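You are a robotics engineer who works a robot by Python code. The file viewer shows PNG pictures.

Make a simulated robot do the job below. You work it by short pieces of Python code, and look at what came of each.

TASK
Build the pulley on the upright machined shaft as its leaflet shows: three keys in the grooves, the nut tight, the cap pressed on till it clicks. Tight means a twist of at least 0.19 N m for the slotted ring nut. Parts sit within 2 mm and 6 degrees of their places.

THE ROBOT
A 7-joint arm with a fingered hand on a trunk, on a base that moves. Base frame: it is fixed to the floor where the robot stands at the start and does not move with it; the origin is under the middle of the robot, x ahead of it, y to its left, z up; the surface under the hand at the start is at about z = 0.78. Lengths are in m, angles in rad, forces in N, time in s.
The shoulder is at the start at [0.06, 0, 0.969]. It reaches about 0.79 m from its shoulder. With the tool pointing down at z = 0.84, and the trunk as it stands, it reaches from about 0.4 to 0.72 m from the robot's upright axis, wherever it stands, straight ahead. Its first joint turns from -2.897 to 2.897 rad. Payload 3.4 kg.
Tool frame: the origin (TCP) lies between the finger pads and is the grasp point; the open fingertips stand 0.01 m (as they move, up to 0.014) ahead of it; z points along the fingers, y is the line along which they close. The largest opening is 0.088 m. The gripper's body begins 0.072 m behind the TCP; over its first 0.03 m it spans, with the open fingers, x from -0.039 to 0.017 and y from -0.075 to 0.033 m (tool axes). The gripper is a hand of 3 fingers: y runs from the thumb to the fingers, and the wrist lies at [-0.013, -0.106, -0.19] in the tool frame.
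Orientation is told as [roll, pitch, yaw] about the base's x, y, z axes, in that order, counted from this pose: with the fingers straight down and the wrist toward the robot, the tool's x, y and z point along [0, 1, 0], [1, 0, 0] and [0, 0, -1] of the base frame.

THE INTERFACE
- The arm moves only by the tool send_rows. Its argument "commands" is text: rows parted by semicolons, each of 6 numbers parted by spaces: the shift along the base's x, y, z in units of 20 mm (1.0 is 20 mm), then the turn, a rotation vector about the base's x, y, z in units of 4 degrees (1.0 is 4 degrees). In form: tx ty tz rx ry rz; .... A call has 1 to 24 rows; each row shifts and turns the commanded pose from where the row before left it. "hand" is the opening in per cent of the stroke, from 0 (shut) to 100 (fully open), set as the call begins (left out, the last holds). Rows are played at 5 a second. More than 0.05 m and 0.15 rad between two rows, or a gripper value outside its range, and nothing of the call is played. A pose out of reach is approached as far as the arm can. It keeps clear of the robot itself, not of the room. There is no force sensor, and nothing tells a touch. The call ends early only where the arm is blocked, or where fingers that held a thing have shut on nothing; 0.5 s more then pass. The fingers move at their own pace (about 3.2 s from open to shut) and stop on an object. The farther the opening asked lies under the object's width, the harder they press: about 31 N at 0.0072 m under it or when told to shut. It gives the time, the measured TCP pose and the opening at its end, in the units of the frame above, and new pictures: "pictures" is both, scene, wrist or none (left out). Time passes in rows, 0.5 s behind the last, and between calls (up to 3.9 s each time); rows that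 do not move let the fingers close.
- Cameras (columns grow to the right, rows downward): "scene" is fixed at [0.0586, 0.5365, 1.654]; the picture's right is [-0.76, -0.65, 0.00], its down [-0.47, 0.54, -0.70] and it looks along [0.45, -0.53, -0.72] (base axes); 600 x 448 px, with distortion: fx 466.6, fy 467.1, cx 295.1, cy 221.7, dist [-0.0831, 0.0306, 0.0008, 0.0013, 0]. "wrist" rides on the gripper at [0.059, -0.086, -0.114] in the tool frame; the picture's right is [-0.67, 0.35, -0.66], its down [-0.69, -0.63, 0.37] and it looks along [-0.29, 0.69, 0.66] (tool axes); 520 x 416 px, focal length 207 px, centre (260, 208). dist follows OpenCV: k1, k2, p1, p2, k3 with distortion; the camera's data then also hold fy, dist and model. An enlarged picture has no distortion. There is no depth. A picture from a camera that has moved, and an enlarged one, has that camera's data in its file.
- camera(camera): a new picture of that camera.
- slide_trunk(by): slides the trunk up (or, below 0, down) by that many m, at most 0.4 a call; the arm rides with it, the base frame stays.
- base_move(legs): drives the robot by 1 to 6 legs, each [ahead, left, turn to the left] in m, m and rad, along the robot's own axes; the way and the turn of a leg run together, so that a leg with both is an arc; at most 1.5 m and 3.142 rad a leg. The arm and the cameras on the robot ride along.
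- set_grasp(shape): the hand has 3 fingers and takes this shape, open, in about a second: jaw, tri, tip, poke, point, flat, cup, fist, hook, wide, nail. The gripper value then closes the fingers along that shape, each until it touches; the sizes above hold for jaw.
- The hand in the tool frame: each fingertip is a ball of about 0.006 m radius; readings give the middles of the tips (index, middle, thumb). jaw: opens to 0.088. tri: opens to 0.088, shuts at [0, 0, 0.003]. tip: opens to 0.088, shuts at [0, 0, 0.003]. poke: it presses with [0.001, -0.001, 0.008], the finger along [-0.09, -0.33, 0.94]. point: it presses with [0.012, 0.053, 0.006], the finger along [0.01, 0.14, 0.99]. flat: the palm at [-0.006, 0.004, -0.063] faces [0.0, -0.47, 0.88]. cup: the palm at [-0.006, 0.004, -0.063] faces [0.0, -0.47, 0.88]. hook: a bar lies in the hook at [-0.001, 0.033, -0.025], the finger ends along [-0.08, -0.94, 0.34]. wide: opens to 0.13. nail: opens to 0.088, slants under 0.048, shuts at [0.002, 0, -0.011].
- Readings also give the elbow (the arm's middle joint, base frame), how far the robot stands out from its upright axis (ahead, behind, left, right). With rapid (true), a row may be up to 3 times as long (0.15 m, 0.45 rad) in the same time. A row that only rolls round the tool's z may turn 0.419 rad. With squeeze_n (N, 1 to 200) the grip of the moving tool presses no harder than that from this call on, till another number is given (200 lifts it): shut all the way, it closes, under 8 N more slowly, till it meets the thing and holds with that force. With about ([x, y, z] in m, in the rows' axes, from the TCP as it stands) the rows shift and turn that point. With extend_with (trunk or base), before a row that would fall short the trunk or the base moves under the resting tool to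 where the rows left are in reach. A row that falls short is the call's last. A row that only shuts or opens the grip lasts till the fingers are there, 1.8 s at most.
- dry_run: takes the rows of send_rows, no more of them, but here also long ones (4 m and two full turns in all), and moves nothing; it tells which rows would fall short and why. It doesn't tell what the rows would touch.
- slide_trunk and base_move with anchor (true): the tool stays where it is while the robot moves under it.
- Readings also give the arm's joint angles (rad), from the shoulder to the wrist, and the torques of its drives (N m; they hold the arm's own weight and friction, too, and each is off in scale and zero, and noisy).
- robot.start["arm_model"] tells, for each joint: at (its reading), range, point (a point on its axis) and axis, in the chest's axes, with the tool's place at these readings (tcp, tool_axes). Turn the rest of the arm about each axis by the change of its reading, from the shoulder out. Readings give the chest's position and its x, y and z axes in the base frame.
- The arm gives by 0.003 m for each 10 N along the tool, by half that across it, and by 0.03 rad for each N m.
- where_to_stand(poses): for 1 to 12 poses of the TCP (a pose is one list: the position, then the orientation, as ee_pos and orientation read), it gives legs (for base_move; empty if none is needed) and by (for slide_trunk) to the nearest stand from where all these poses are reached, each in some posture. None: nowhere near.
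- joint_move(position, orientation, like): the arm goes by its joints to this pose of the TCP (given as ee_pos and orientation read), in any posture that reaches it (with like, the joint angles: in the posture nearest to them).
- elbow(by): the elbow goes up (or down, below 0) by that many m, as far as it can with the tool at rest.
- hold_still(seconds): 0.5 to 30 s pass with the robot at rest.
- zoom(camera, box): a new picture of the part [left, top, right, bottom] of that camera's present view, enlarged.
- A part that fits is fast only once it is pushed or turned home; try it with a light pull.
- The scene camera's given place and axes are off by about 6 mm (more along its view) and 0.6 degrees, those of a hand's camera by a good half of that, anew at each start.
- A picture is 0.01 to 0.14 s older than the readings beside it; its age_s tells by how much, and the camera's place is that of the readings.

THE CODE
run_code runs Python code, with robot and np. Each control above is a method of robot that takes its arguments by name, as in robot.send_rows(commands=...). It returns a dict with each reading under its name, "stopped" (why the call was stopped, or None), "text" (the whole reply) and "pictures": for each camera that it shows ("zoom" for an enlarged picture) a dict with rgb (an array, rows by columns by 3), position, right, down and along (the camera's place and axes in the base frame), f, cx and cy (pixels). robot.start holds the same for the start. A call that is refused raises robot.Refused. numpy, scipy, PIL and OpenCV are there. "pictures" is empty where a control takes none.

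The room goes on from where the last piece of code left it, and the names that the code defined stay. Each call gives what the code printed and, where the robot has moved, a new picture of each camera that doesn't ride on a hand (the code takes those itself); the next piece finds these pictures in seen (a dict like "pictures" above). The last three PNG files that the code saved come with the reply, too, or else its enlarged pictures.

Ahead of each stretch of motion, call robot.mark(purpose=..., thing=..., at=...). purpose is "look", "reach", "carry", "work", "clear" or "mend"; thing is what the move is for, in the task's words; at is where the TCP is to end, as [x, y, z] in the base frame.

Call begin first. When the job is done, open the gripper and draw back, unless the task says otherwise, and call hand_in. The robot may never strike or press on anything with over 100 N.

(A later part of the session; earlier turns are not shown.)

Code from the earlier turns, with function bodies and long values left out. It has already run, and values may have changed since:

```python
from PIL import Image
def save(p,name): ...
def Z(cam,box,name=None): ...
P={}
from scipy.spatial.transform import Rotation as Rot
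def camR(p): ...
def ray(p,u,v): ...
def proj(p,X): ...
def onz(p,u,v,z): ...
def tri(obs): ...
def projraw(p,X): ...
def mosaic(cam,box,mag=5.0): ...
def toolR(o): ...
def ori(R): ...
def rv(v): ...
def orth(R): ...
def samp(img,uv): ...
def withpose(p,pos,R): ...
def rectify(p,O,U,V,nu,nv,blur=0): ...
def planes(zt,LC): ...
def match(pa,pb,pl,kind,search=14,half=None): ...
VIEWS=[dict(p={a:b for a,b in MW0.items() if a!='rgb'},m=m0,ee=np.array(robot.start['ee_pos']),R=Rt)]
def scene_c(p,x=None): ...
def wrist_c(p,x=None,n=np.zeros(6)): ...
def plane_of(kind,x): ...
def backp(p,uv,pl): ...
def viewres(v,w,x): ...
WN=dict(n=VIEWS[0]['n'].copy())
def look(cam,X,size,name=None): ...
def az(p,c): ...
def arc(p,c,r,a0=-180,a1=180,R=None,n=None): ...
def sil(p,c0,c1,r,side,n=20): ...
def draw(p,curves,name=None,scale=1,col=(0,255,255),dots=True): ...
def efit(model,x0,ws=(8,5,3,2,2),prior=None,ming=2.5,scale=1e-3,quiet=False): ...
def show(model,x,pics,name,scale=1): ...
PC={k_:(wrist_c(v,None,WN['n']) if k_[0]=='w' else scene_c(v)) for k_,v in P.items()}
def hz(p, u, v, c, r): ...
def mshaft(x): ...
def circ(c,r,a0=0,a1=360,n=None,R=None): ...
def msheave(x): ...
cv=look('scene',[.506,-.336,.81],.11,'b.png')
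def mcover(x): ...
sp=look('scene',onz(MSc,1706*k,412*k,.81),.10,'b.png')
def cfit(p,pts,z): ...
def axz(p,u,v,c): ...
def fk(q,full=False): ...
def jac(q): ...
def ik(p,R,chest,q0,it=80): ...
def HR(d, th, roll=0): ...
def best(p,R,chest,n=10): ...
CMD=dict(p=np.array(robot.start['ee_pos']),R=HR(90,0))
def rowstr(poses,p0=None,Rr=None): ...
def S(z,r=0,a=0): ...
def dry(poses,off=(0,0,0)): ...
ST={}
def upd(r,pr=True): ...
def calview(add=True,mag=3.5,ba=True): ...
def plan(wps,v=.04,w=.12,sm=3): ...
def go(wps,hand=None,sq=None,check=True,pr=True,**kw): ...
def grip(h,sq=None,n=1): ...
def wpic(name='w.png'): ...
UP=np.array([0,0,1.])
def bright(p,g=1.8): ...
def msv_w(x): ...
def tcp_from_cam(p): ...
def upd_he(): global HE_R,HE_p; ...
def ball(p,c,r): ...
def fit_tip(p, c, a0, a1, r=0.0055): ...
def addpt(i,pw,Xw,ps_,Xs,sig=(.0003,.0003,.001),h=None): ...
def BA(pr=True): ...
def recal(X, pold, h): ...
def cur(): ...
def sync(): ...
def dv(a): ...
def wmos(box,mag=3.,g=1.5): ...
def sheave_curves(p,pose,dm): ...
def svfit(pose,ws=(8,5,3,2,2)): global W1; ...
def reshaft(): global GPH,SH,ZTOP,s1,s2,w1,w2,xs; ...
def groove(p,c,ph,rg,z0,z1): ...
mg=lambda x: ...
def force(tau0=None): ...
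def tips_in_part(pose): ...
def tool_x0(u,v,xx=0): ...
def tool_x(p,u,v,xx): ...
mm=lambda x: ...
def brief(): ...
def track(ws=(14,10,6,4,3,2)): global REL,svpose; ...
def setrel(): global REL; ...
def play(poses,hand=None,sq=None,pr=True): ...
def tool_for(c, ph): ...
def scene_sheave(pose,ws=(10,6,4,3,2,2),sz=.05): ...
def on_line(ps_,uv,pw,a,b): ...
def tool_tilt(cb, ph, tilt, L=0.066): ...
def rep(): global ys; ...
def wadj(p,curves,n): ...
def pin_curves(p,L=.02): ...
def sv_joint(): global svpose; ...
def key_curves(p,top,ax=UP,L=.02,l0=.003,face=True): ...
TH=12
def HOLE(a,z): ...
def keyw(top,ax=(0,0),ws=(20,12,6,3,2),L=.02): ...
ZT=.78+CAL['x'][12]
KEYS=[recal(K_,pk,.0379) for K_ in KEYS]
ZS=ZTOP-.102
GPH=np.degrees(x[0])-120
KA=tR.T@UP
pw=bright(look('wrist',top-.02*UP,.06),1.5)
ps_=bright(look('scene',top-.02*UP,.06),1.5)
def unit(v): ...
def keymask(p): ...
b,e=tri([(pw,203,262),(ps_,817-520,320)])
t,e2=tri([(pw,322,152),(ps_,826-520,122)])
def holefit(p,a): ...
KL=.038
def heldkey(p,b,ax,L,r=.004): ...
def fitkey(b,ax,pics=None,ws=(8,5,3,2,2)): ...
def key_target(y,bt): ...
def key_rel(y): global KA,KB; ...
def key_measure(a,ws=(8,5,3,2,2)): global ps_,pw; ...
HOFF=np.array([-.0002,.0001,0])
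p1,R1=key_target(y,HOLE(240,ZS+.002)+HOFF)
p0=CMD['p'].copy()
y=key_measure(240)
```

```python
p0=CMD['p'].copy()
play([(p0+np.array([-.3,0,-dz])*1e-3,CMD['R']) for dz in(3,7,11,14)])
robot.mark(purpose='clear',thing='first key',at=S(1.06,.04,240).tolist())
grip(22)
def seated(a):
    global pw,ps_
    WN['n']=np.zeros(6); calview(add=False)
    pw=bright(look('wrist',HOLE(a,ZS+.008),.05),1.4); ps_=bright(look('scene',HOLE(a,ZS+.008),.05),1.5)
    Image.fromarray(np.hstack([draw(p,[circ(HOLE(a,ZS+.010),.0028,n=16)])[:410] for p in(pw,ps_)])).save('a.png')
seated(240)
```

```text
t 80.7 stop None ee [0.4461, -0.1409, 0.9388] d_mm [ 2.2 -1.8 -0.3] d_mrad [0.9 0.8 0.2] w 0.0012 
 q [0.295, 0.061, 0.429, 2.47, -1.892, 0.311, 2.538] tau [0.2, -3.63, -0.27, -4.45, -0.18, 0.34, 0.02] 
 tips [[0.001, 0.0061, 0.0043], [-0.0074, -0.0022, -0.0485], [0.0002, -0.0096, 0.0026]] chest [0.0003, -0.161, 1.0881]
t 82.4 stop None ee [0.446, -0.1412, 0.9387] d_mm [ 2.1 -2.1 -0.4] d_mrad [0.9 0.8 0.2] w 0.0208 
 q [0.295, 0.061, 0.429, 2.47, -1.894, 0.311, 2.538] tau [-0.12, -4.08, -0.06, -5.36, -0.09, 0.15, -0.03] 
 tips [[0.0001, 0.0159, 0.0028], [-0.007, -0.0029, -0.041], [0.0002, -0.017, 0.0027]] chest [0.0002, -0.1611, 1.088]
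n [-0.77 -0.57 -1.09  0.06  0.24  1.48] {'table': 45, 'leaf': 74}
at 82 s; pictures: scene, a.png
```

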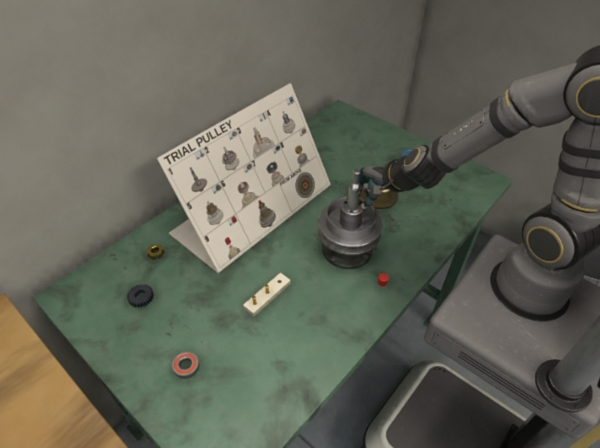

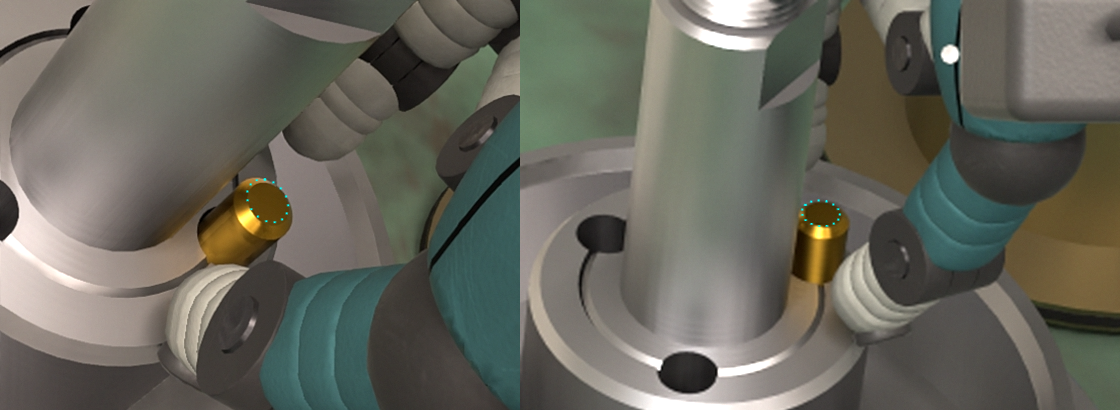

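```python
sync(); p0=CMD['p'].copy(); R_=CMD['R']
K=KEYS[1]; Rk=HR(95,TH+2); PINCH=np.array([.0005,-.0008,.003]); tgt=K-.006*UP-Rk@PINCH
wps=[(p0+.018*UP+.004*dv(240),R_,.012),(S(1.02,.034,240),HR(62,TH)),(S(1.07,.03,220),HR(70,TH)),([.48,-.03,1.06],HR(85,TH+2)),(tgt+.12*UP,Rk),(tgt+.016*UP,Rk,.03)]
dry([w[:2] for w in wps]+[(tgt,Rk),(tgt+.1*UP,Rk),(S(1.05,.1,60),HR(140,TH+2)),(S(1.03,.04,0),HR(179,TH+2)),(HOLE(0,.94),HR(179,TH+2))])
dry([w[:2] for w in wps]+[(tgt,Rk),(tgt+.1*UP,Rk),(S(1.05,.1,60),HR(140,TH+2)),(S(1.03,.04,0),HR(179,TH+2)),(HOLE(0,.94),HR(179,TH+2,-5))])
```

```text
sync [ 0.73 -1.32  0.08] [ 0.5  0.1 -0.3]
every row is in reach
every row is in reach
at 82 s; pictures: scene
```

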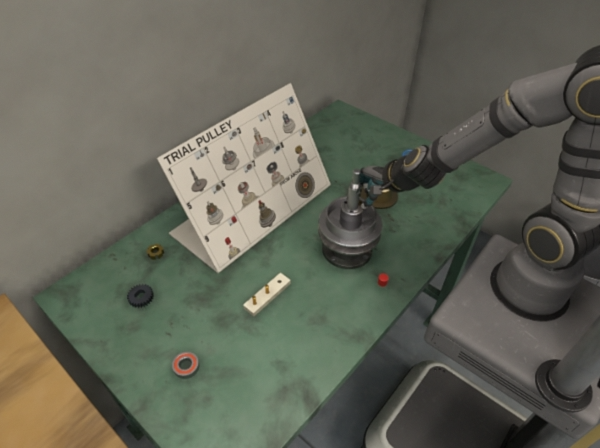

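```python
e=np.degrees(Rot.from_matrix(HR(60+GPH,TH).T@R_).as_rotvec()); print(e); RO=float(np.sign(e[0])*3.5)
Rk=HR(95,TH+1,RO); tgt=K-.006*UP-Rk@PINCH
wps[-2:]=[(tgt+.12*UP,Rk),(tgt+.016*UP,Rk,.03)]
robot.mark(purpose='reach',thing='second key',at=tgt.tolist())
go(wps,hand=27)
WN['n']=np.zeros(6); M=calview(add=False)
pw,m,n=keyw(K); print(n*1e3)
tp,tR=cur(); tips=tp+np.array(ST['fingertips'])@tR.T; print(tp-CMD['p'])
c=look('scene',K+.01*UP,.06)
Image.fromarray(np.hstack([draw(p,[C for q,C in key_curves(p,K)]+[ball(p,t,.006) for t in tips[[0,2]]])[:410] for p in(pw,c)])).save('a.png')
```

```text
[-4.4098  1.3396 -0.7062]
18 rows
t 86.6 stop None ee [0.5081, 0.1083, 0.8336] d_mm [-0.4  1.4  2.2] d_mrad [-2.3  0.3  3.4] w 0.0232 
 q [-0.976, 0.829, -0.501, 1.838, -0.511, -0.188, 1.288] tau [-0.31, -7.64, -2.14, -4.62, 0.14, -0.4, -0.01] 
 tips [[-0.0006, 0.0177, 0.003], [-0.0067, -0.0031, -0.0403], [0.0002, -0.0185, 0.0029]] chest [0.0006, -0.1605, 1.088]
n [-1.17  0.58 -1.09  0.68  0.07 -0.58] {'table': 82, 'leaf': 11}
inl ['5/14', '5/20', '18/20'] sd [0.51 0.31 0.63 1.6  1.74 1.78]
[-0.6009  0.0319  1.0866  1.0182 -0.34   -0.0197]
[0.0002 0.0027 0.0019]
at 87 s; pictures: scene, a.png
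```

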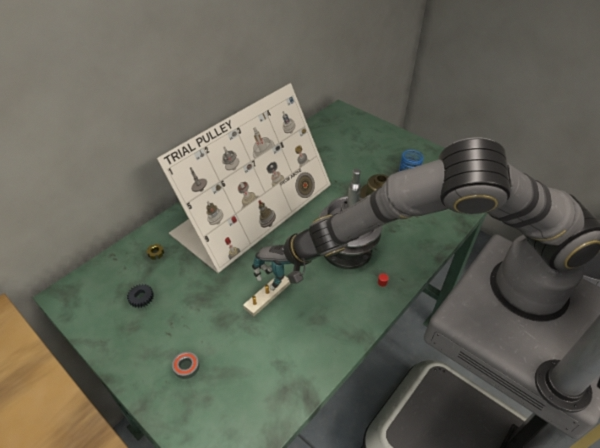

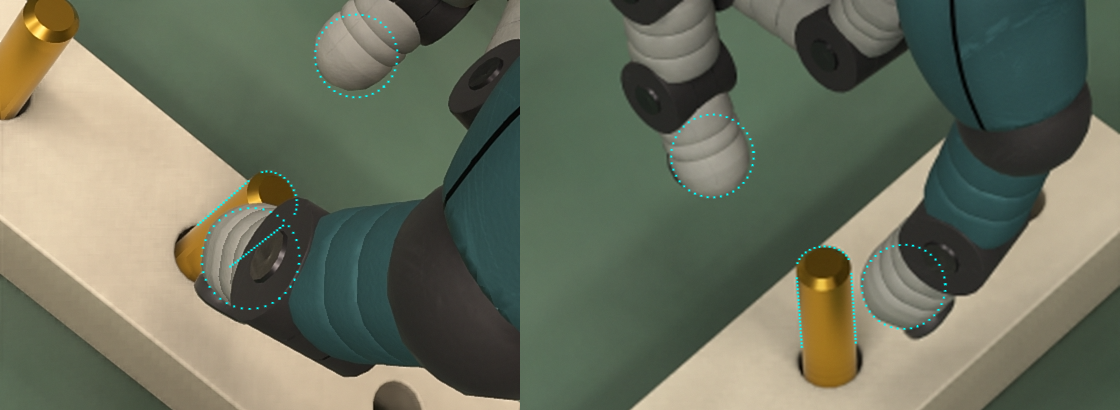

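```python
def locate():
    WN['n']=np.zeros(6); calview(add=False); sync()
sync(); go([(tgt+.009*UP,Rk),(tgt,Rk)],v=.005,sm=2,check=False,pr=False)
locate(); err=CMD['p']-tgt
play([(tgt if np.linalg.norm(err[:2])>.0006 else CMD['p'],CMD['R'])]*4,hand=0,sq=7)
locate(); tp,tR=cur(); tips=tp+np.array(ST['fingertips'])@tR.T; print(tp-tgt,tips[[0,2]]-K)
pw=look('wrist',K-.005*UP,.05); c=look('scene',K-.005*UP,.05)
Image.fromarray(np.hstack([draw(bright(p,1.4),[C for q,C in key_curves(p,K)])[:410] for p in(pw,c)])).save('a.png')
```

```text
sync [0.16 2.66 1.9 ] [-1.6  2.3  2.3]
n [-1.24  1.35  1.51  0.6  -0.56  0.27] {'table': 72, 'leaf': 8}
sync [-0.4  -1.12 -0.7 ] [-2.3  1.3  2.6]
t 89.5 stop None ee [0.5088, 0.1064, 0.8149] d_mm [ 0.3 -0.5 -0.5] d_mrad [-0.1 -1.   0.8] w 0.0058 
 q [-0.988, 0.892, -0.517, 1.826, -0.469, -0.23, 1.281] tau [0.22, -7.62, -2.18, -4.74, 0.04, -0.29, 0.08] 
 tips [[0.0008, 0.008, 0.0026], [-0.0077, -0.0033, -0.0438], [0.0004, -0.0079, 0.0024]] chest [0.0006, -0.1605, 1.088]
n [ 0.08  1.77 -1.11  1.1  -0.27 -1.67] {'table': 77, 'leaf': 8}
sync [-0.23 -0.   -0.76] [ 0.3  0.3 -0.4]
[-0.0002 -0.     -0.0008] [[ 0.0085  0.0009 -0.0058]
 [-0.0073 -0.0008 -0.0066]]
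at 89 s; pictures: scene, a.png
```

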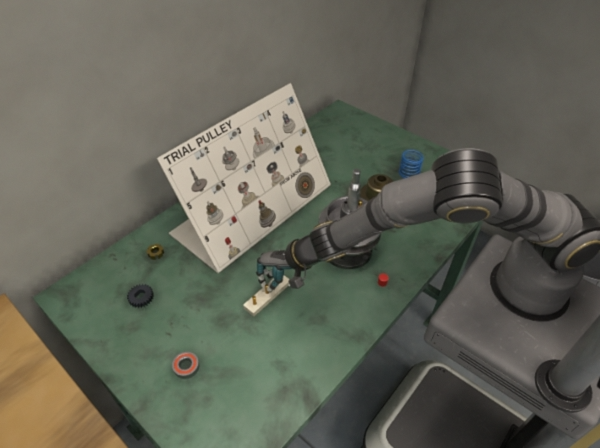

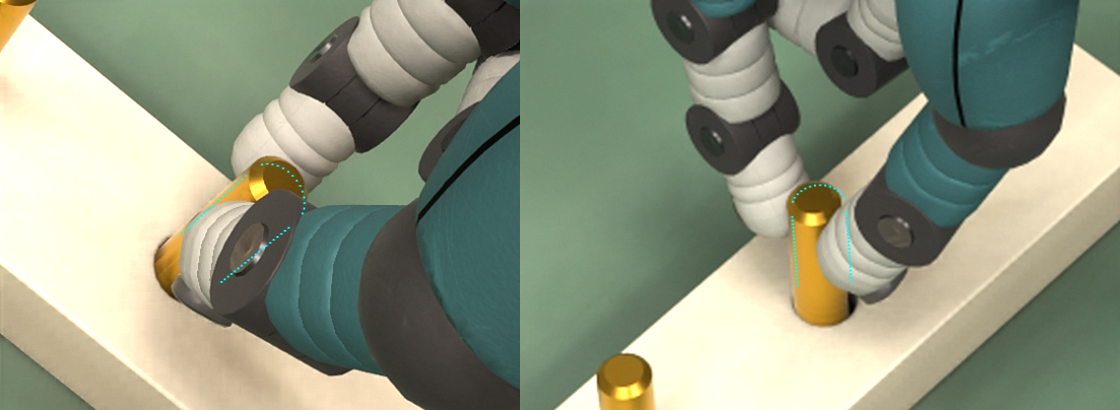

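```python
tp,tR=cur(); KB=tR.T@(K-KL*UP-tp); KA=tR.T@UP
def yaw(R,a): return rv([0,0,np.radians(a)])@R
Rp=yaw(tR,180+GPH-95)
robot.mark(purpose='carry',thing='second key',at=HOLE(0,ZS+.008).tolist())
go([(tp+.0004*UP,tR,.0003),(tp+.02*UP,tR,.007),(tp+.06*UP,tR,.02),(S(1.04,.12,62),yaw(tR,40)),(S(1.07,.045,10),yaw(tR,76)),(S(.985,.028,0)-Rp@KB,Rp),(S(ZS+.008,.022,GPH)-Rp@KB,Rp,.02)],v=.035)
y=key_measure(0,ws=(14,10,6,4,3,2))
```

```text
24 rows
t 95.8 stop None ee [0.4772, -0.1226, 0.9716] d_mm [ 0.1 -1.3  0.3] d_mrad [ 3.3  0.5 -1.1] w 0.0051 
 q [0.951, 1.436, 1.609, 1.415, -0.726, 1.459, -1.019] tau [-0.39, -7.56, 4.73, -1.67, 0.42, -0.17, 0.04] 
 tips [[0.0008, 0.008, 0.0026], [-0.0068, -0.0008, -0.0502], [0.0004, -0.0079, 0.0024]] chest [0.0007, -0.1631, 1.0888]
n [-0.95  1.6  -0.25  1.38  0.37 -0.26] {'table': 26, 'leaf': 18}
inl ['11/14', '20/20', '35/40', '6/40', '4/14', '17/20', '19/40', '40/40'] sd [0.01 0.02 0.03 0.85 1.36 0.01 0.01]
tcp-cmd [ 0.4 -0.   0.7] pred [ 4.34 -0.02  8.66] fit [3.99 1.74 9.19] tilt [ 0.001 -0.031] r [0.0038 0.0038]
at 96 s; pictures: scene, a.png
```

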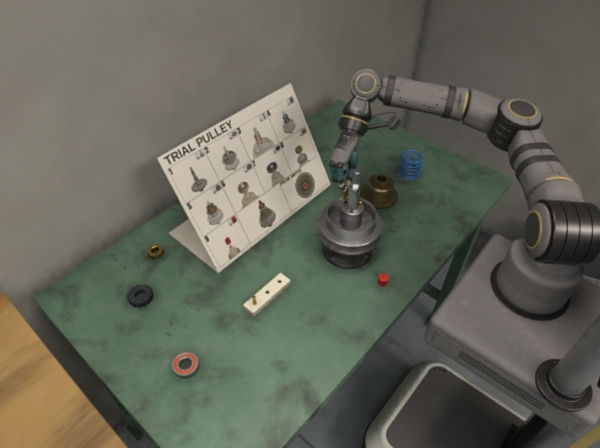

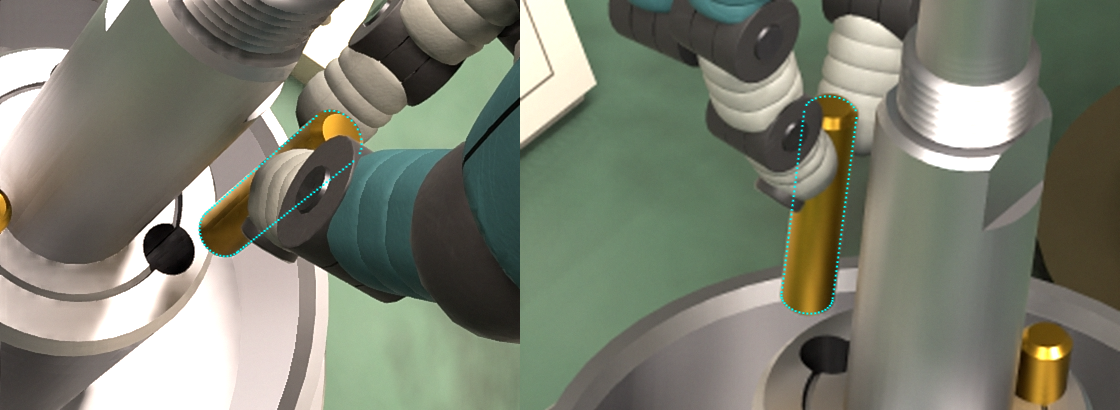

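```python
print('hole w',holefit(pw,0),'hole s',holefit(ps_,0))
sync(); key_rel(y)
p1,R1=key_target(y,HOLE(0,ZS+.002)+[.0001,0,0])
go([(p1+.002*UP,R1),(p1,R1)],v=.003,sm=2,check=False)
y=key_measure(0)
```

```text
hole w [-0.1032  0.2672 -0.2364  0.6772] hole s [-0.0621  0.0474 -0.0461  0.1029]
sync [ 0.37 -0.02  0.66] [ 1.8  1.  -2.2]
4 rows
t 96.8 stop None ee [0.4749, -0.1223, 0.9637] d_mm [ 1.3 -0.2 -1.1] d_mrad [5.5 3.1 2.1] w 0.0051 
 q [0.958, 1.429, 1.592, 1.442, -0.738, 1.445, -1.011] tau [-0.32, -7.45, 5.01, -1.71, 0.39, -0.1, 0.0] 
 tips [[0.0008, 0.008, 0.0026], [-0.0068, -0.0008, -0.0502], [0.0004, -0.0079, 0.0024]] chest [0.0007, -0.1631, 1.0888]
n [-1.56 -0.03 -0.57 -0.79  0.67  0.48] {'table': 25, 'leaf': 17}
inl ['4/14', '16/20', '36/40', '7/40', '1/14', '20/20', '19/40', '39/40'] sd [0.02 0.02 0.03 0.93 1.7  0.01 0.01]
tcp-cmd [ 0.8  0.6 -0.2] pred [0.88 0.81 1.76] fit [0.91 0.68 1.31] tilt [0.002 0.004] r [0.0038 0.0038]
at 97 s; pictures: scene, a.png
```

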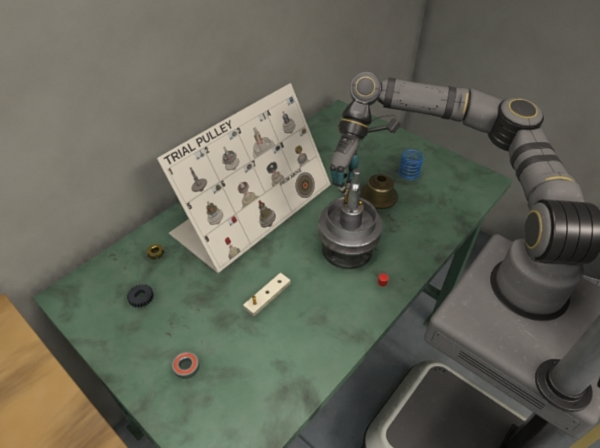

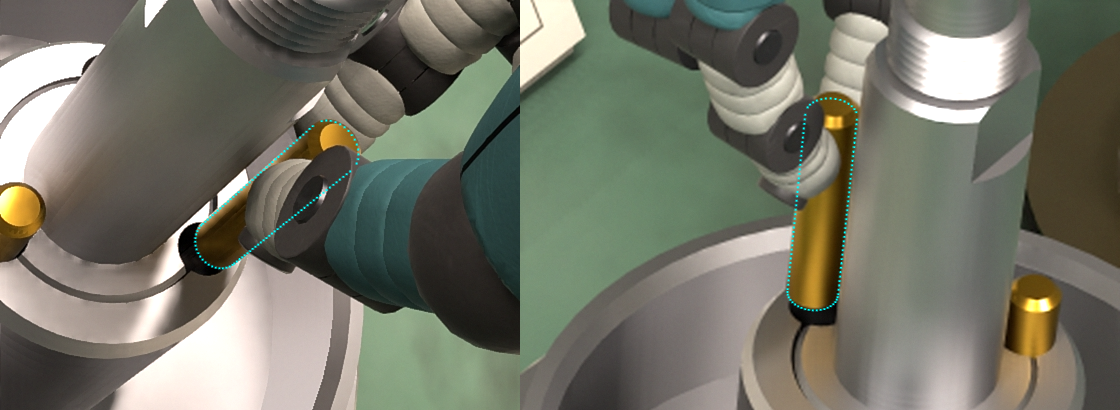

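```python
print('hole w',holefit(pw,0),'hole s',holefit(ps_,0))
sync(); key_rel(y); p0=CMD['p'].copy()
play([(p0+np.array([-.85,-.5,-dz])*1e-3,CMD['R']) for dz in(.2,1.2,3,5.5,8.5,11.5)])
y=key_measure(0)
```

```text
hole w [-0.0724  0.1161  0.0143  0.6273] hole s [-0.1089 -0.1351  0.1622 -0.0588]
sync [ 0.85  0.6  -0.25] [6.  1.9 0.4]
t 98.5 stop None ee [0.4722, -0.1234, 0.9513] d_mm [-1.4 -1.4 -1.8] d_mrad [ 0.4 -0.9  0.7] w 0.0051 
 q [0.969, 1.445, 1.573, 1.459, -0.75, 1.424, -1.023] tau [-0.04, -7.35, 4.84, -1.0, 0.38, -0.15, 0.01] 
 tips [[0.0008, 0.008, 0.0026], [-0.0068, -0.0008, -0.0502], [0.0004, -0.0079, 0.0024]] chest [0.0007, -0.1631, 1.0888]
n [ 0.08  1.38  0.84  0.78 -0.47 -0.67] {'table': 31, 'leaf': 13}
inl ['11/14', '7/20', '31/40', '3/40', '8/14', '9/20', '12/40', '0/40'] sd [0.03 0.05 0.03 1.23 2.16 0.02 0.03]
tcp-cmd [-1.1 -0.5 -1.2] pred [ -1.03  -0.38 -11.43] fit [ -0.56  -0.19 -10.79] tilt [-0.01  -0.014] r [0.004  0.0039]
at 98 s; pictures: scene, a.png
```

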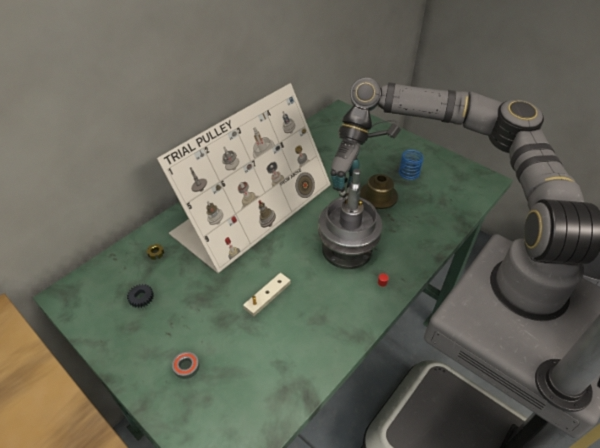

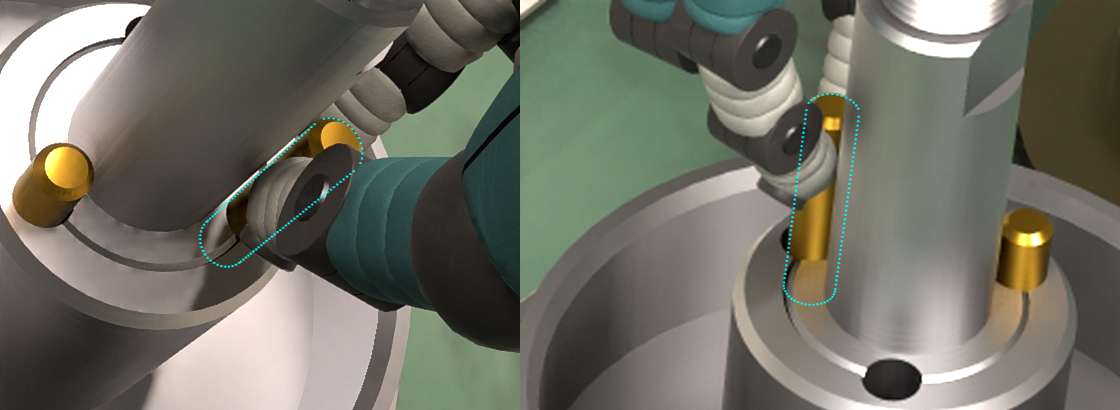

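```python
p0=CMD['p'].copy()
play([(p0+np.array([.6,.3,-dz])*1e-3,CMD['R']) for dz in(3,7,10.5,13)])
robot.mark(purpose='clear',thing='second key',at=S(1.06,.04,0).tolist())
grip(22); seated(0)
sync(); p0=CMD['p'].copy(); R_=CMD['R']
K=KEYS[2]
for dk in(60,30):
    Rk=HR(dk,TH+1,-4.5); tgt=K-.006*UP-Rk@PINCH
    wps=[(p0+.018*UP+.004*dv(0),R_,.012),(S(1.02,.034,0),HR(176,TH,-4)),(S(1.06,.05,15),HR(160,TH,-4)),(S(1.04,.14,65),HR(110,TH,-4)),(tgt+.10*UP,Rk),(tgt+.016*UP,Rk,.03)]
    dry([w[:2] for w in wps]+[(tgt,Rk),(tgt+.1*UP,Rk),(S(1.0,.15,95),HR(-20,TH,-4.5)),(S(1.0,.04,120),HR(-61,TH,-4.5)),(HOLE(120,.935),HR(-61,TH,-4.5))])
```

```text
t 99.6 stop None ee [0.4742, -0.123, 0.9386] d_mm [-0.  -1.3 -1.5] d_mrad [ 0.4 -0.9  0.7] w 0.0037 
 q [0.963, 1.461, 1.55, 1.461, -0.761, 1.403, -1.037] tau [-0.35, -7.19, 4.81, -0.45, 0.5, -0.19, 0.03] 
 tips [[0.0016, 0.0085, 0.0034], [-0.0068, -0.0008, -0.0502], [-0.0001, -0.007, 0.0019]] chest [0.0007, -0.1632, 1.0888]
t 101.3 stop None ee [0.474, -0.1226, 0.9383] d_mm [-0.2 -0.9 -1.8] d_mrad [ 0.4 -0.9  0.7] w 0.0187 
 q [0.963, 1.461, 1.55, 1.463, -0.761, 1.403, -1.037] tau [-0.12, -7.76, 4.9, -1.04, 0.4, -0.12, 0.02] 
 tips [[0.0001, 0.0159, 0.0051], [-0.0071, -0.0041, -0.0406], [0.0003, -0.0169, 0.0033]] chest [0.0007, -0.1631, 1.0888]
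n [-0.37  2.03 -0.31 -0.43 -0.01 -0.43] {'table': 24, 'leaf': 13}
sync [-0.7   0.52 -1.58] [-0.4  0.1  0.3]
every row is in reach
every row is in reach
at 101 s; pictures: scene, a.png
```

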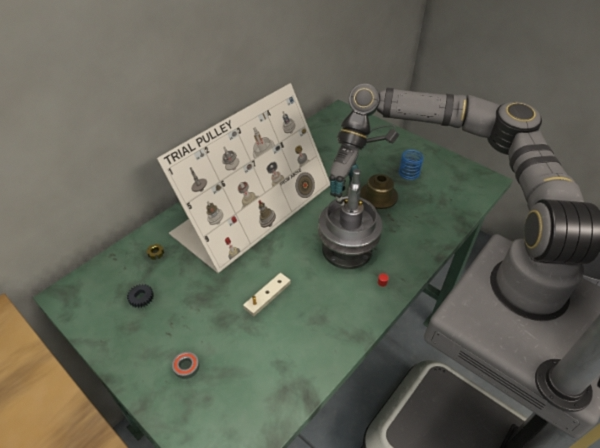

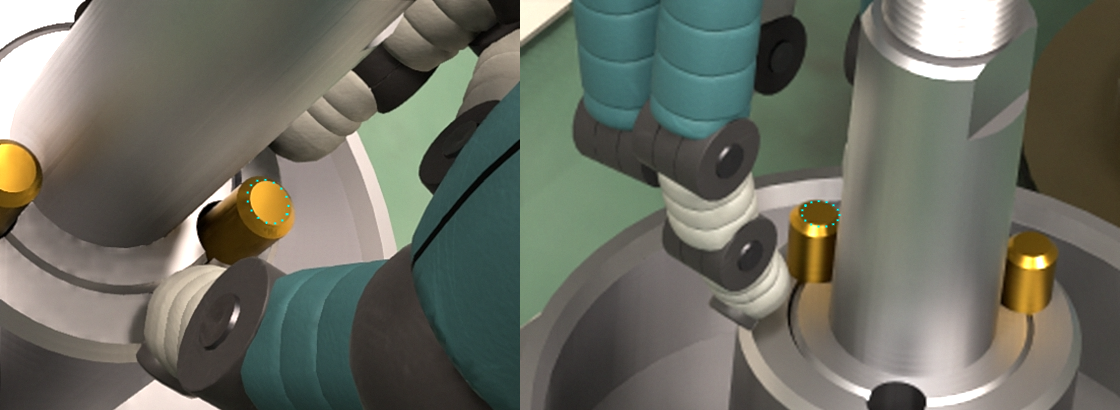

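```python
dk=50; Rk=HR(dk,TH+1,-4.5); tgt=K-.006*UP-Rk@PINCH
wps[-2:]=[(tgt+.10*UP,Rk),(tgt+.016*UP,Rk,.03)]
robot.mark(purpose='reach',thing='third key',at=tgt.tolist())
go(wps,hand=27,w=.14)
locate()
tp,tR=cur(); tips=tp+np.array(ST['fingertips'])@tR.T
pw=look('wrist',K,.06); c=look('scene',K+.01*UP,.06)
Image.fromarray(np.hstack([draw(p,[C for q,C in key_curves(p,K)]+[ball(p,t,.006) for t in tips[[0,2]]])[:410] for p in(pw,c)])).save('a.png')
```

```text
24 rows
t 107.6 stop None ee [0.5082, 0.1439, 0.8312] d_mm [ 0.2 -3.  -0.2] d_mrad [-0.5  6.4  4.5] w 0.0221 
 q [-0.45, 1.044, 0.515, 1.428, -1.485, 1.086, 2.48] tau [0.34, -9.33, 1.97, -4.61, -0.32, 0.07, -0.03] 
 tips [[-0.0001, 0.0181, 0.0043], [-0.0066, -0.0033, -0.0406], [-0.0008, -0.019, 0.0025]] chest [-0.0001, -0.1608, 1.0889]
n [-1.09  0.37 -0.59 -0.3  -0.45  0.27] {'table': 56, 'leaf': 63}
sync [-0.39 -1.19 -0.28] [-1.7  7.5  2.2]
at 108 s; pictures: scene, a.png
```

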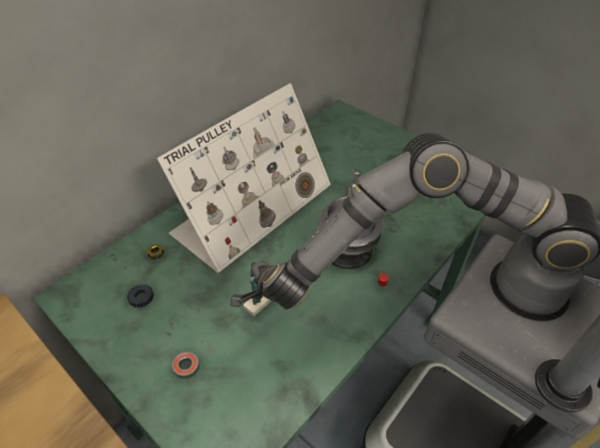

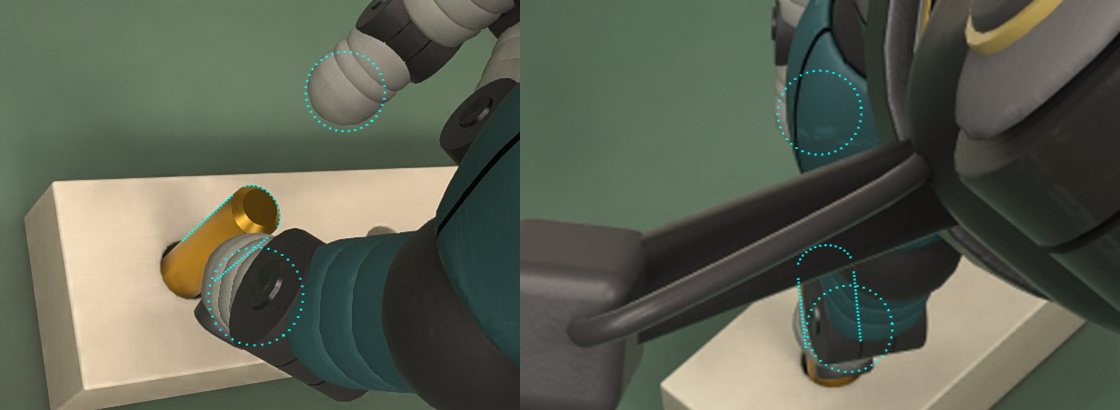

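```python
go([(tgt+.009*UP,Rk),(tgt,Rk)],v=.005,sm=2,check=False,pr=False)
locate(); err=CMD['p']-tgt
play([(tgt if np.linalg.norm(err[:2])>.0006 else CMD['p'],CMD['R'])]*4,hand=0,sq=7)
locate(); tp,tR=cur(); tips=tp+np.array(ST['fingertips'])@tR.T; print(tp-tgt,tips[[0,2]]-K)
pw=look('wrist',K-.005*UP,.05); draw(bright(pw,1.4),[C for q,C in key_curves(pw,K)],'a.png')
```

```text
n [ 0.26  0.11  0.97  0.24 -0.17 -0.47] {'table': 51, 'leaf': 56}
sync [-0.27 -0.01  0.8 ] [ 3.2  0.5 -6.4]
t 110.7 stop None ee [0.5084, 0.1458, 0.8163] d_mm [ 0.7 -1.1  0.1] d_mrad [-1.3  1.1 -0.7] w 0.0025 
 q [-0.471, 1.086, 0.496, 1.403, -1.504, 1.075, 2.515] tau [-0.07, -9.42, 1.78, -4.95, -0.38, 0.19, 0.02] 
 tips [[0.0022, 0.0058, 0.0046], [-0.0074, -0.0036, -0.0466], [-0.0004, -0.0094, 0.0024]] chest [-0.0001, -0.1608, 1.0889]
n [ 0.2   0.15  0.52  0.19 -0.13 -0.37] {'table': 49, 'leaf': 54}
sync [-0.   -0.08 -0.65] [-0.2  0.4  0. ]
[-0.0003 -0.0001  0.0002] [[ 0.0061 -0.003  -0.0065]
 [-0.0074  0.0048 -0.0061]]
at 111 s; pictures: scene, a.png
```

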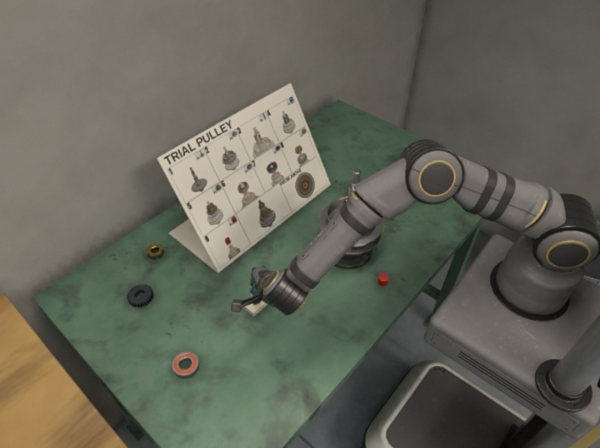

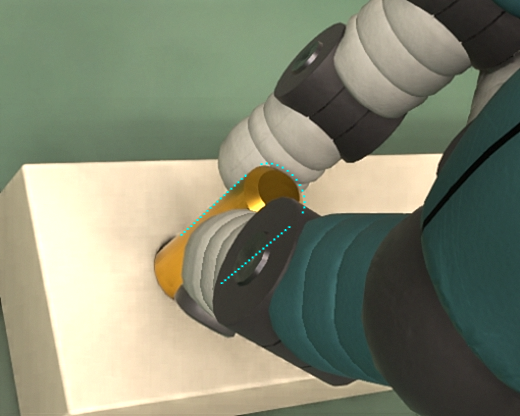

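```python
tp,tR=cur(); KB=tR.T@(K-KL*UP-tp); KA=tR.T@UP
Rp=yaw(tR,-60+GPH-dk)
robot.mark(purpose='carry',thing='third key',at=HOLE(120,ZS+.008).tolist())
go([(tp+.0003*UP,tR,.0003),(tp+.02*UP,tR,.007),(tp+.06*UP,tR,.02),(S(1.0,.17,92),yaw(tR,-60)),(S(.97,.05,118)-Rp@KB,Rp),(S(ZS+.008,.022,120+GPH)-Rp@KB,Rp,.015)],v=.035,w=.14)
y=key_measure(120,ws=(14,10,6,4,3,2))
```

```text
25 rows
t 116.7 stop None ee [0.4422, -0.101, 0.9726] d_mm [-0.   0.1  0.4] d_mrad [-5.3  2.  -0.4] w 0.0018 
 q [-0.595, 0.768, -0.389, 1.319, -0.094, 1.761, 2.957] tau [-0.01, -8.51, -1.81, -5.39, -0.32, 0.25, 0.07] 
 tips [[0.0022, 0.0058, 0.0046], [-0.0073, -0.0019, -0.0493], [0.0022, -0.01, 0.0035]] chest [-0.0, -0.1611, 1.089]
n [-0.44  1.15  0.04 -0.22 -0.1  -0.13] {'table': 46, 'leaf': 0}
inl ['1/14', '12/20', '31/40', '12/40', '4/14', '16/20', '28/40', '28/40'] sd [0.02 0.02 0.03 1.32 0.99 0.01 0.01]
tcp-cmd [-0.5  0.9  0.5] pred [-2.44  4.24  8.46] fit [-0.38  3.08  9.01] tilt [-0.005  0.029] r [0.0039 0.0038]
at 117 s; pictures: scene, a.png
```

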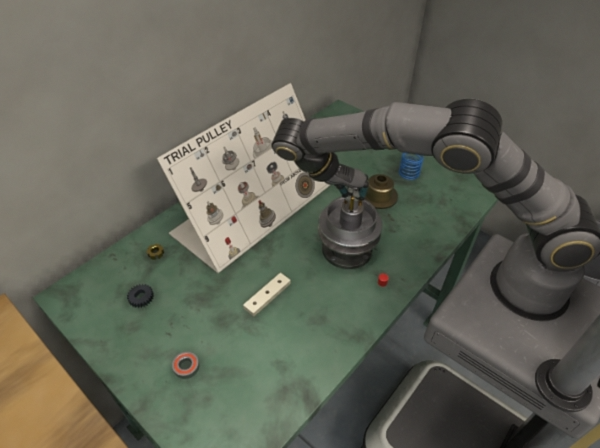

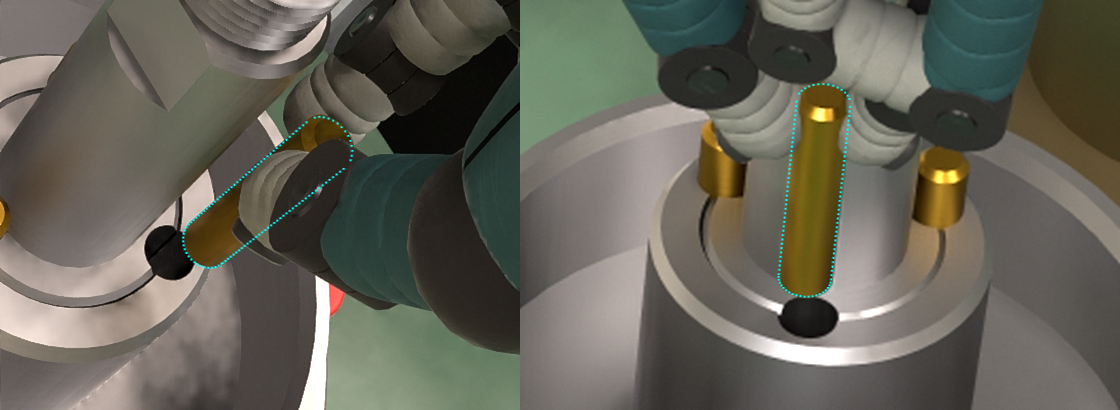

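```python
print('hole w',holefit(pw,120),'hole s',holefit(ps_,120))
sync(); key_rel(y)
p1,R1=key_target(y,HOLE(120,ZS+.002))
dry([(p1,R1),(p1-.027*UP,R1)])
go([(p1+.002*UP,R1),(p1,R1)],v=.003,sm=2)
y=key_measure(120)
print('hole w',holefit(pw,120),'hole s',holefit(ps_,120))
```

```text
hole w [-0.6012  0.2879 -0.463   0.3217] hole s [-0.3001  0.3095  0.1245  0.1014]
sync [-0.46  0.92  0.46] [-5.2  0.8  1. ]
every row is in reach
4 rows
t 117.8 stop None ee [0.4426, -0.1047, 0.9659] d_mm [ 0.3 -0.4  0.1] d_mrad [-1.8  0.6  0.7] w 0.0018 
 q [-0.578, 0.77, -0.386, 1.33, -0.084, 1.74, 2.936] tau [0.27, -8.04, -1.36, -5.99, -0.22, 0.25, 0.0] 
 tips [[0.0022, 0.0058, 0.0046], [-0.0073, -0.0019, -0.0493], [0.0022, -0.01, 0.0035]] chest [-0.0, -0.1611, 1.089]
n [-1.86  0.8   0.42 -1.73  1.17 -1.13] {'table': 50, 'leaf': 0}
inl ['8/14', '12/20', '30/40', '5/40', '2/14', '13/20', '28/40', '29/40'] sd [0.02 0.02 0.03 1.29 1.04 0.02 0.01]
tcp-cmd [ 0.1 -0.2  1.1] pred [ 0.09 -0.28  3.11] fit [-0.03  0.01  3.11] tilt [ 0.004 -0.001] r [0.0041 0.0038]
hole w [-0.5527  0.2557 -0.4526  0.2976] hole s [-0.2577  0.279   0.105   0.1306]
at 118 s; pictures: scene, a.png
```

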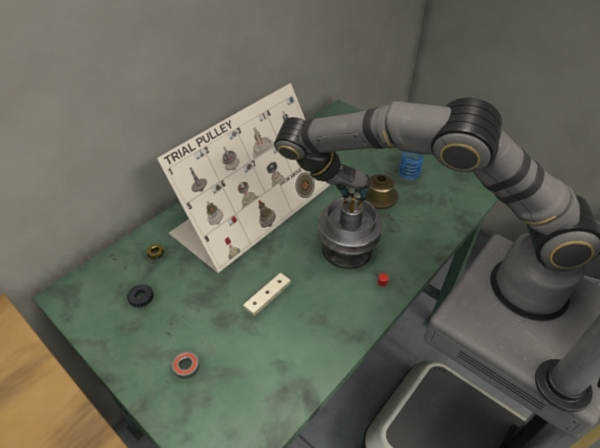

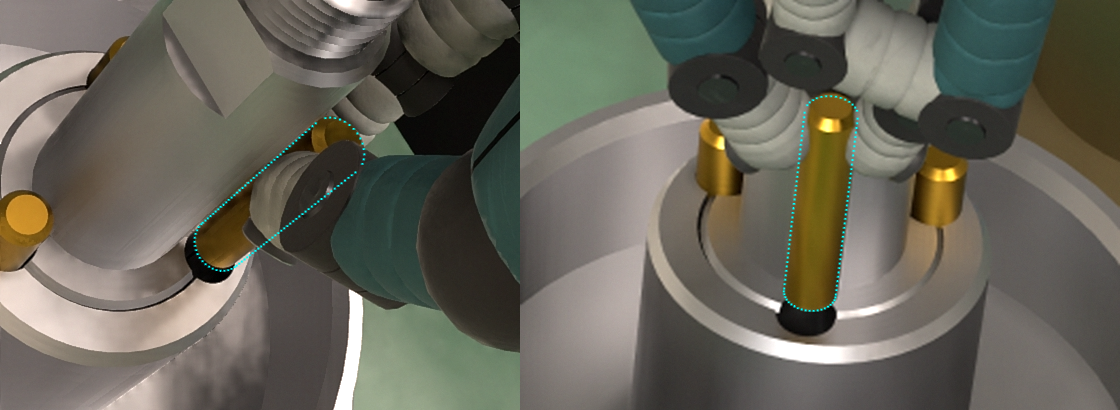

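```python
sync(); key_rel(y); p0=CMD['p'].copy()
play([(p0+np.array([-.25,.25,-dz])*1e-3,CMD['R']) for dz in(1.2,3,5,7.5,10.5,13.5)])
y=key_measure(120)
```

```text
sync [ 0.09 -0.16  1.11] [-3.5  0.1  0.4]
t 119.5 stop None ee [0.4432, -0.1058, 0.9531] d_mm [ 1.1 -1.6 -0.3] d_mrad [1.7 0.5 0.3] w 0.0018 
 q [-0.578, 0.791, -0.382, 1.342, -0.077, 1.71, 2.943] tau [-0.19, -8.33, -1.5, -5.05, -0.25, 0.27, 0.08] 
 tips [[0.0022, 0.0058, 0.0046], [-0.0073, -0.0019, -0.0493], [0.0022, -0.01, 0.0035]] chest [-0.0, -0.1611, 1.089]
n [-1.34  0.33 -0.38  0.08  0.23 -0.34] {'table': 45, 'leaf': 0}
inl ['10/14', '8/20', '27/40', '7/40', '8/14', '0/20', '20/40', '21/40'] sd [0.04 0.03 0.03 1.73 1.39 0.02 0.01]
tcp-cmd [ 0.1 -0.   0. ] pred [ -0.21   0.21 -10.39] fit [-0.26 -0.21 -9.85] tilt [0.009 0.006] r [0.0038 0.0038]
at 119 s; pictures: scene, a.png
```

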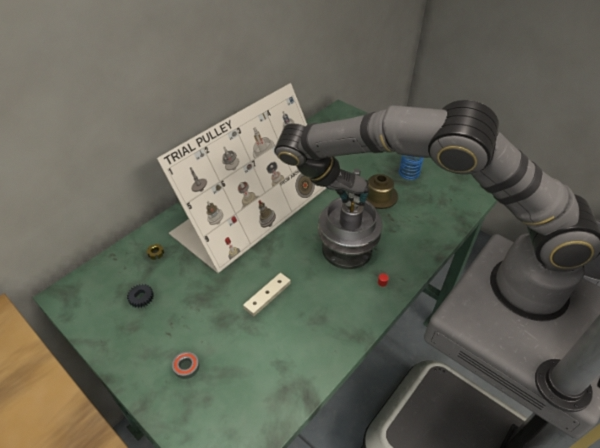

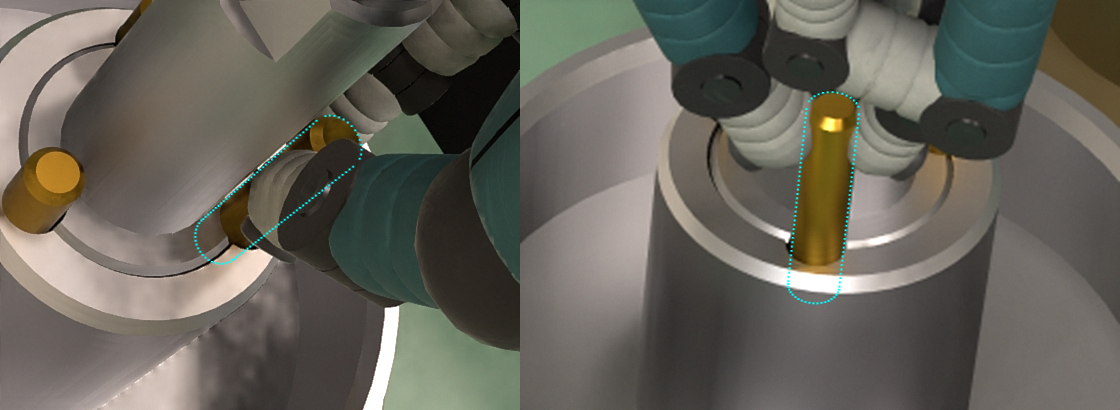

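```python
p0=CMD['p'].copy()
play([(p0+np.array([0,0,-dz])*1e-3,CMD['R']) for dz in(3,7,11,13.5)],pr=False)
robot.mark(purpose='clear',thing='third key',at=S(1.08,.04,120).tolist())
grip(22); seated(120); sync()
sp=scene_c(sp)
c=cfit(sp,[(151,330),(190,378),(300,405),(370,392),(400,360)],ZT+.0018); print('spring',c,axz(sp,323,115,c)-ZT+.0018)
for h in(.060,.062,.064): print(cfit(sp,[(196,98),(290,42),(450,135),(350,191),(240,168),(400,72),(225,60)],ZT+h))
def mspr(x,p=None,ax=None):
    p=p or sp; c=np.r_[x[:2],ZT]; r=x[2]; H=x[3]; w=.0018; o=[]
    return [(p,arc(p,c+w*UP,r,-85,85)),(p,arc(p,c+(H-w)*UP,r))]
draw(sp,[C for q,C in mspr([c[0],c[1],.0288,.064])],'b.png')
cv=scene_c(cv); PC['wsheave']=wrist_c(P['wsheave'],None,VIEWS[0]['n'])
t_,e=tri([(scene_c(P['cover']),214,241),(PC['wsheave'],182,284)])
xcv=efit(mcover,np.r_[t_,.0127,.0191,t_[2]-.0152,.036,t_[2]-.0605,.0534],ws=(6,4,3,2,2),quiet=True); print(xcv,xcv[[2,5,7]]-ZT)
```

```text
t 122.4 stop None ee [0.4429, -0.1051, 0.9383] d_mm [ 0.8 -0.9 -1.6] d_mrad [1.7 0.5 0.3] w 0.0234 
 q [-0.576, 0.817, -0.379, 1.347, -0.068, 1.679, 2.95] tau [-0.11, -8.76, -1.53, -5.13, -0.23, 0.31, 0.05] 
 tips [[0.0005, 0.0161, 0.0039], [-0.0069, -0.0039, -0.0396], [-0.0001, -0.0184, 0.0026]] chest [-0.0, -0.161, 1.089]
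n [-2.26  1.04  0.16 -1.33  1.05 -1.38] {'table': 55, 'leaf': 0}
sync [ 0.47 -0.25 -0.98] [ 0.4 -0.1 -0.2]
spring [ 0.4919 -0.4789  0.7824  0.0293] 0.06373641648904191
[ 0.4931 -0.4803  0.8406  0.0274]
[ 0.492  -0.4778  0.8426  0.0274]
[ 0.491  -0.4753  0.8446  0.0273]
[ 0.5041 -0.3365  0.8436  0.0127  0.0191  0.8284  0.036   0.7832  0.0533] [0.063  0.0478 0.0026]
at 122 s; pictures: scene, a.png, b.png
```

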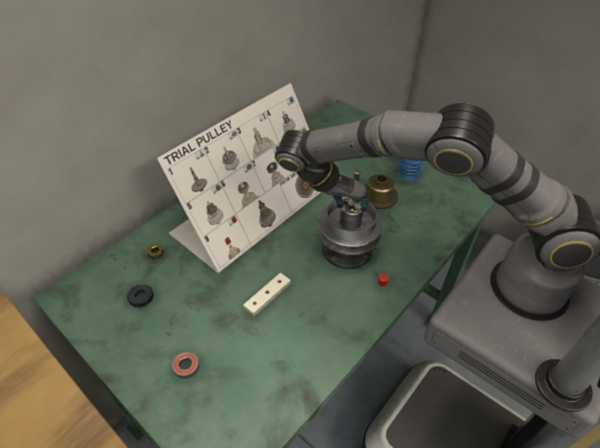

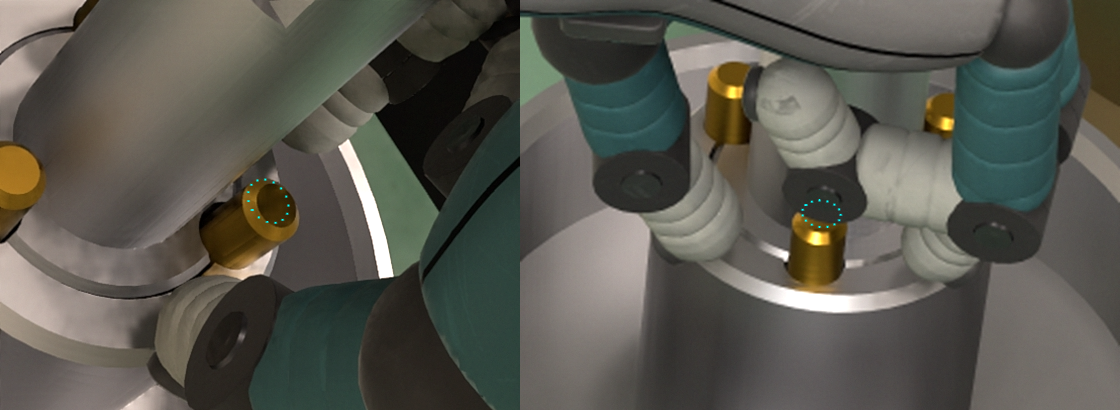

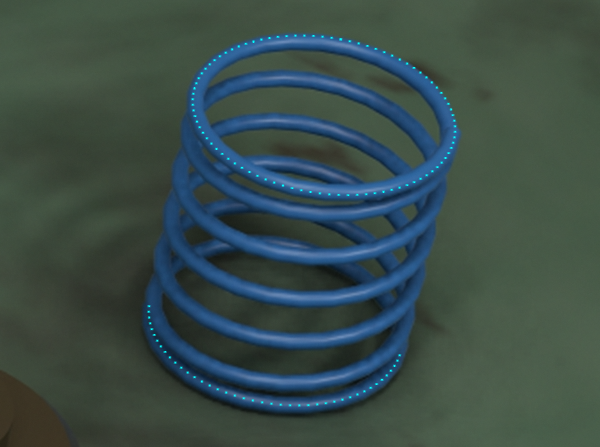

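```python
SPR=np.array([.492,-.4787,ZT]); p0=CMD['p'].copy(); R_=CMD['R']
Rg=HR(70,30); JAW=np.array([-.001,-.0008,.003])
tgt=SPR+.044*UP-Rg@JAW
robot.mark(purpose='reach',thing='spring',at=tgt.tolist())
go([(p0+.018*UP+.004*dv(120),R_,.015),(S(1.02,.034,120),HR(-58,TH,-4)),(S(1.085,.03,135),HR(-42,15,-3)),([.46,-.26,1.07],HR(10,22)),(tgt+.11*UP,Rg),(tgt+.04*UP,Rg,.035)],hand=90,w=.145,v=.045)
upd(robot.set_grasp(shape='jaw'))
locate()
pw=bright(look('wrist',SPR+.04*UP,.12),1.4); c=look('scene',SPR+.05*UP,.14)
Image.fromarray(np.hstack([draw(p,[C for q,C in mspr([SPR[0],SPR[1],.0285,.064],p)])[:410] for p in(pw,c)])).save('a.png')
c=bright(look('scene',S(ZS+.005),.05),1.5); draw(c,[circ(HOLE(a,ZS+.010),.0028,n=16) for a in(0,120,240)],'b.png')
```

```text
23 rows
t 128.6 stop None ee [0.4917, -0.4816, 0.8681] d_mm [-0.8 -2.   0.4] d_mrad [-6.4  7.6  1.1] w 0.0791 
 q [0.75, 0.963, -0.237, 1.361, 1.314, 0.916, -1.243] tau [-0.28, -9.29, -0.55, -5.69, 0.4, 0.09, 0.04] 
 tips [[-0.0005, 0.0453, 0.0034], [-0.0069, -0.0032, -0.0396], [0.0004, -0.0477, 0.0015]] chest [0.001, -0.1621, 1.0885]
t 129.5 stop None ee [0.4922, -0.4811, 0.8677] d_mm [-0.3 -1.5  0. ] d_mrad [-4.5  7.   1.1] w 0.0796 
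 q [0.75, 0.965, -0.236, 1.361, 1.314, 0.916, -1.243] tau [-0.12, -9.69, -0.64, -5.82, 0.35, 0.18, 0.04] 
 tips [[0.0047, 0.0461, 0.0033], [-0.0083, 0.0443, 0.0046], [-0.0004, -0.05, 0.0011]] chest [0.001, -0.1621, 1.0885]
n [ 0.45  0.01  0.88  0.33 -0.49 -0.09] {'table': 3, 'leaf': 6}
sync [ 0.33 -0.95  0.77] [-4.   7.9  0.2]
at 130 s; pictures: scene, a.png, b.png
```

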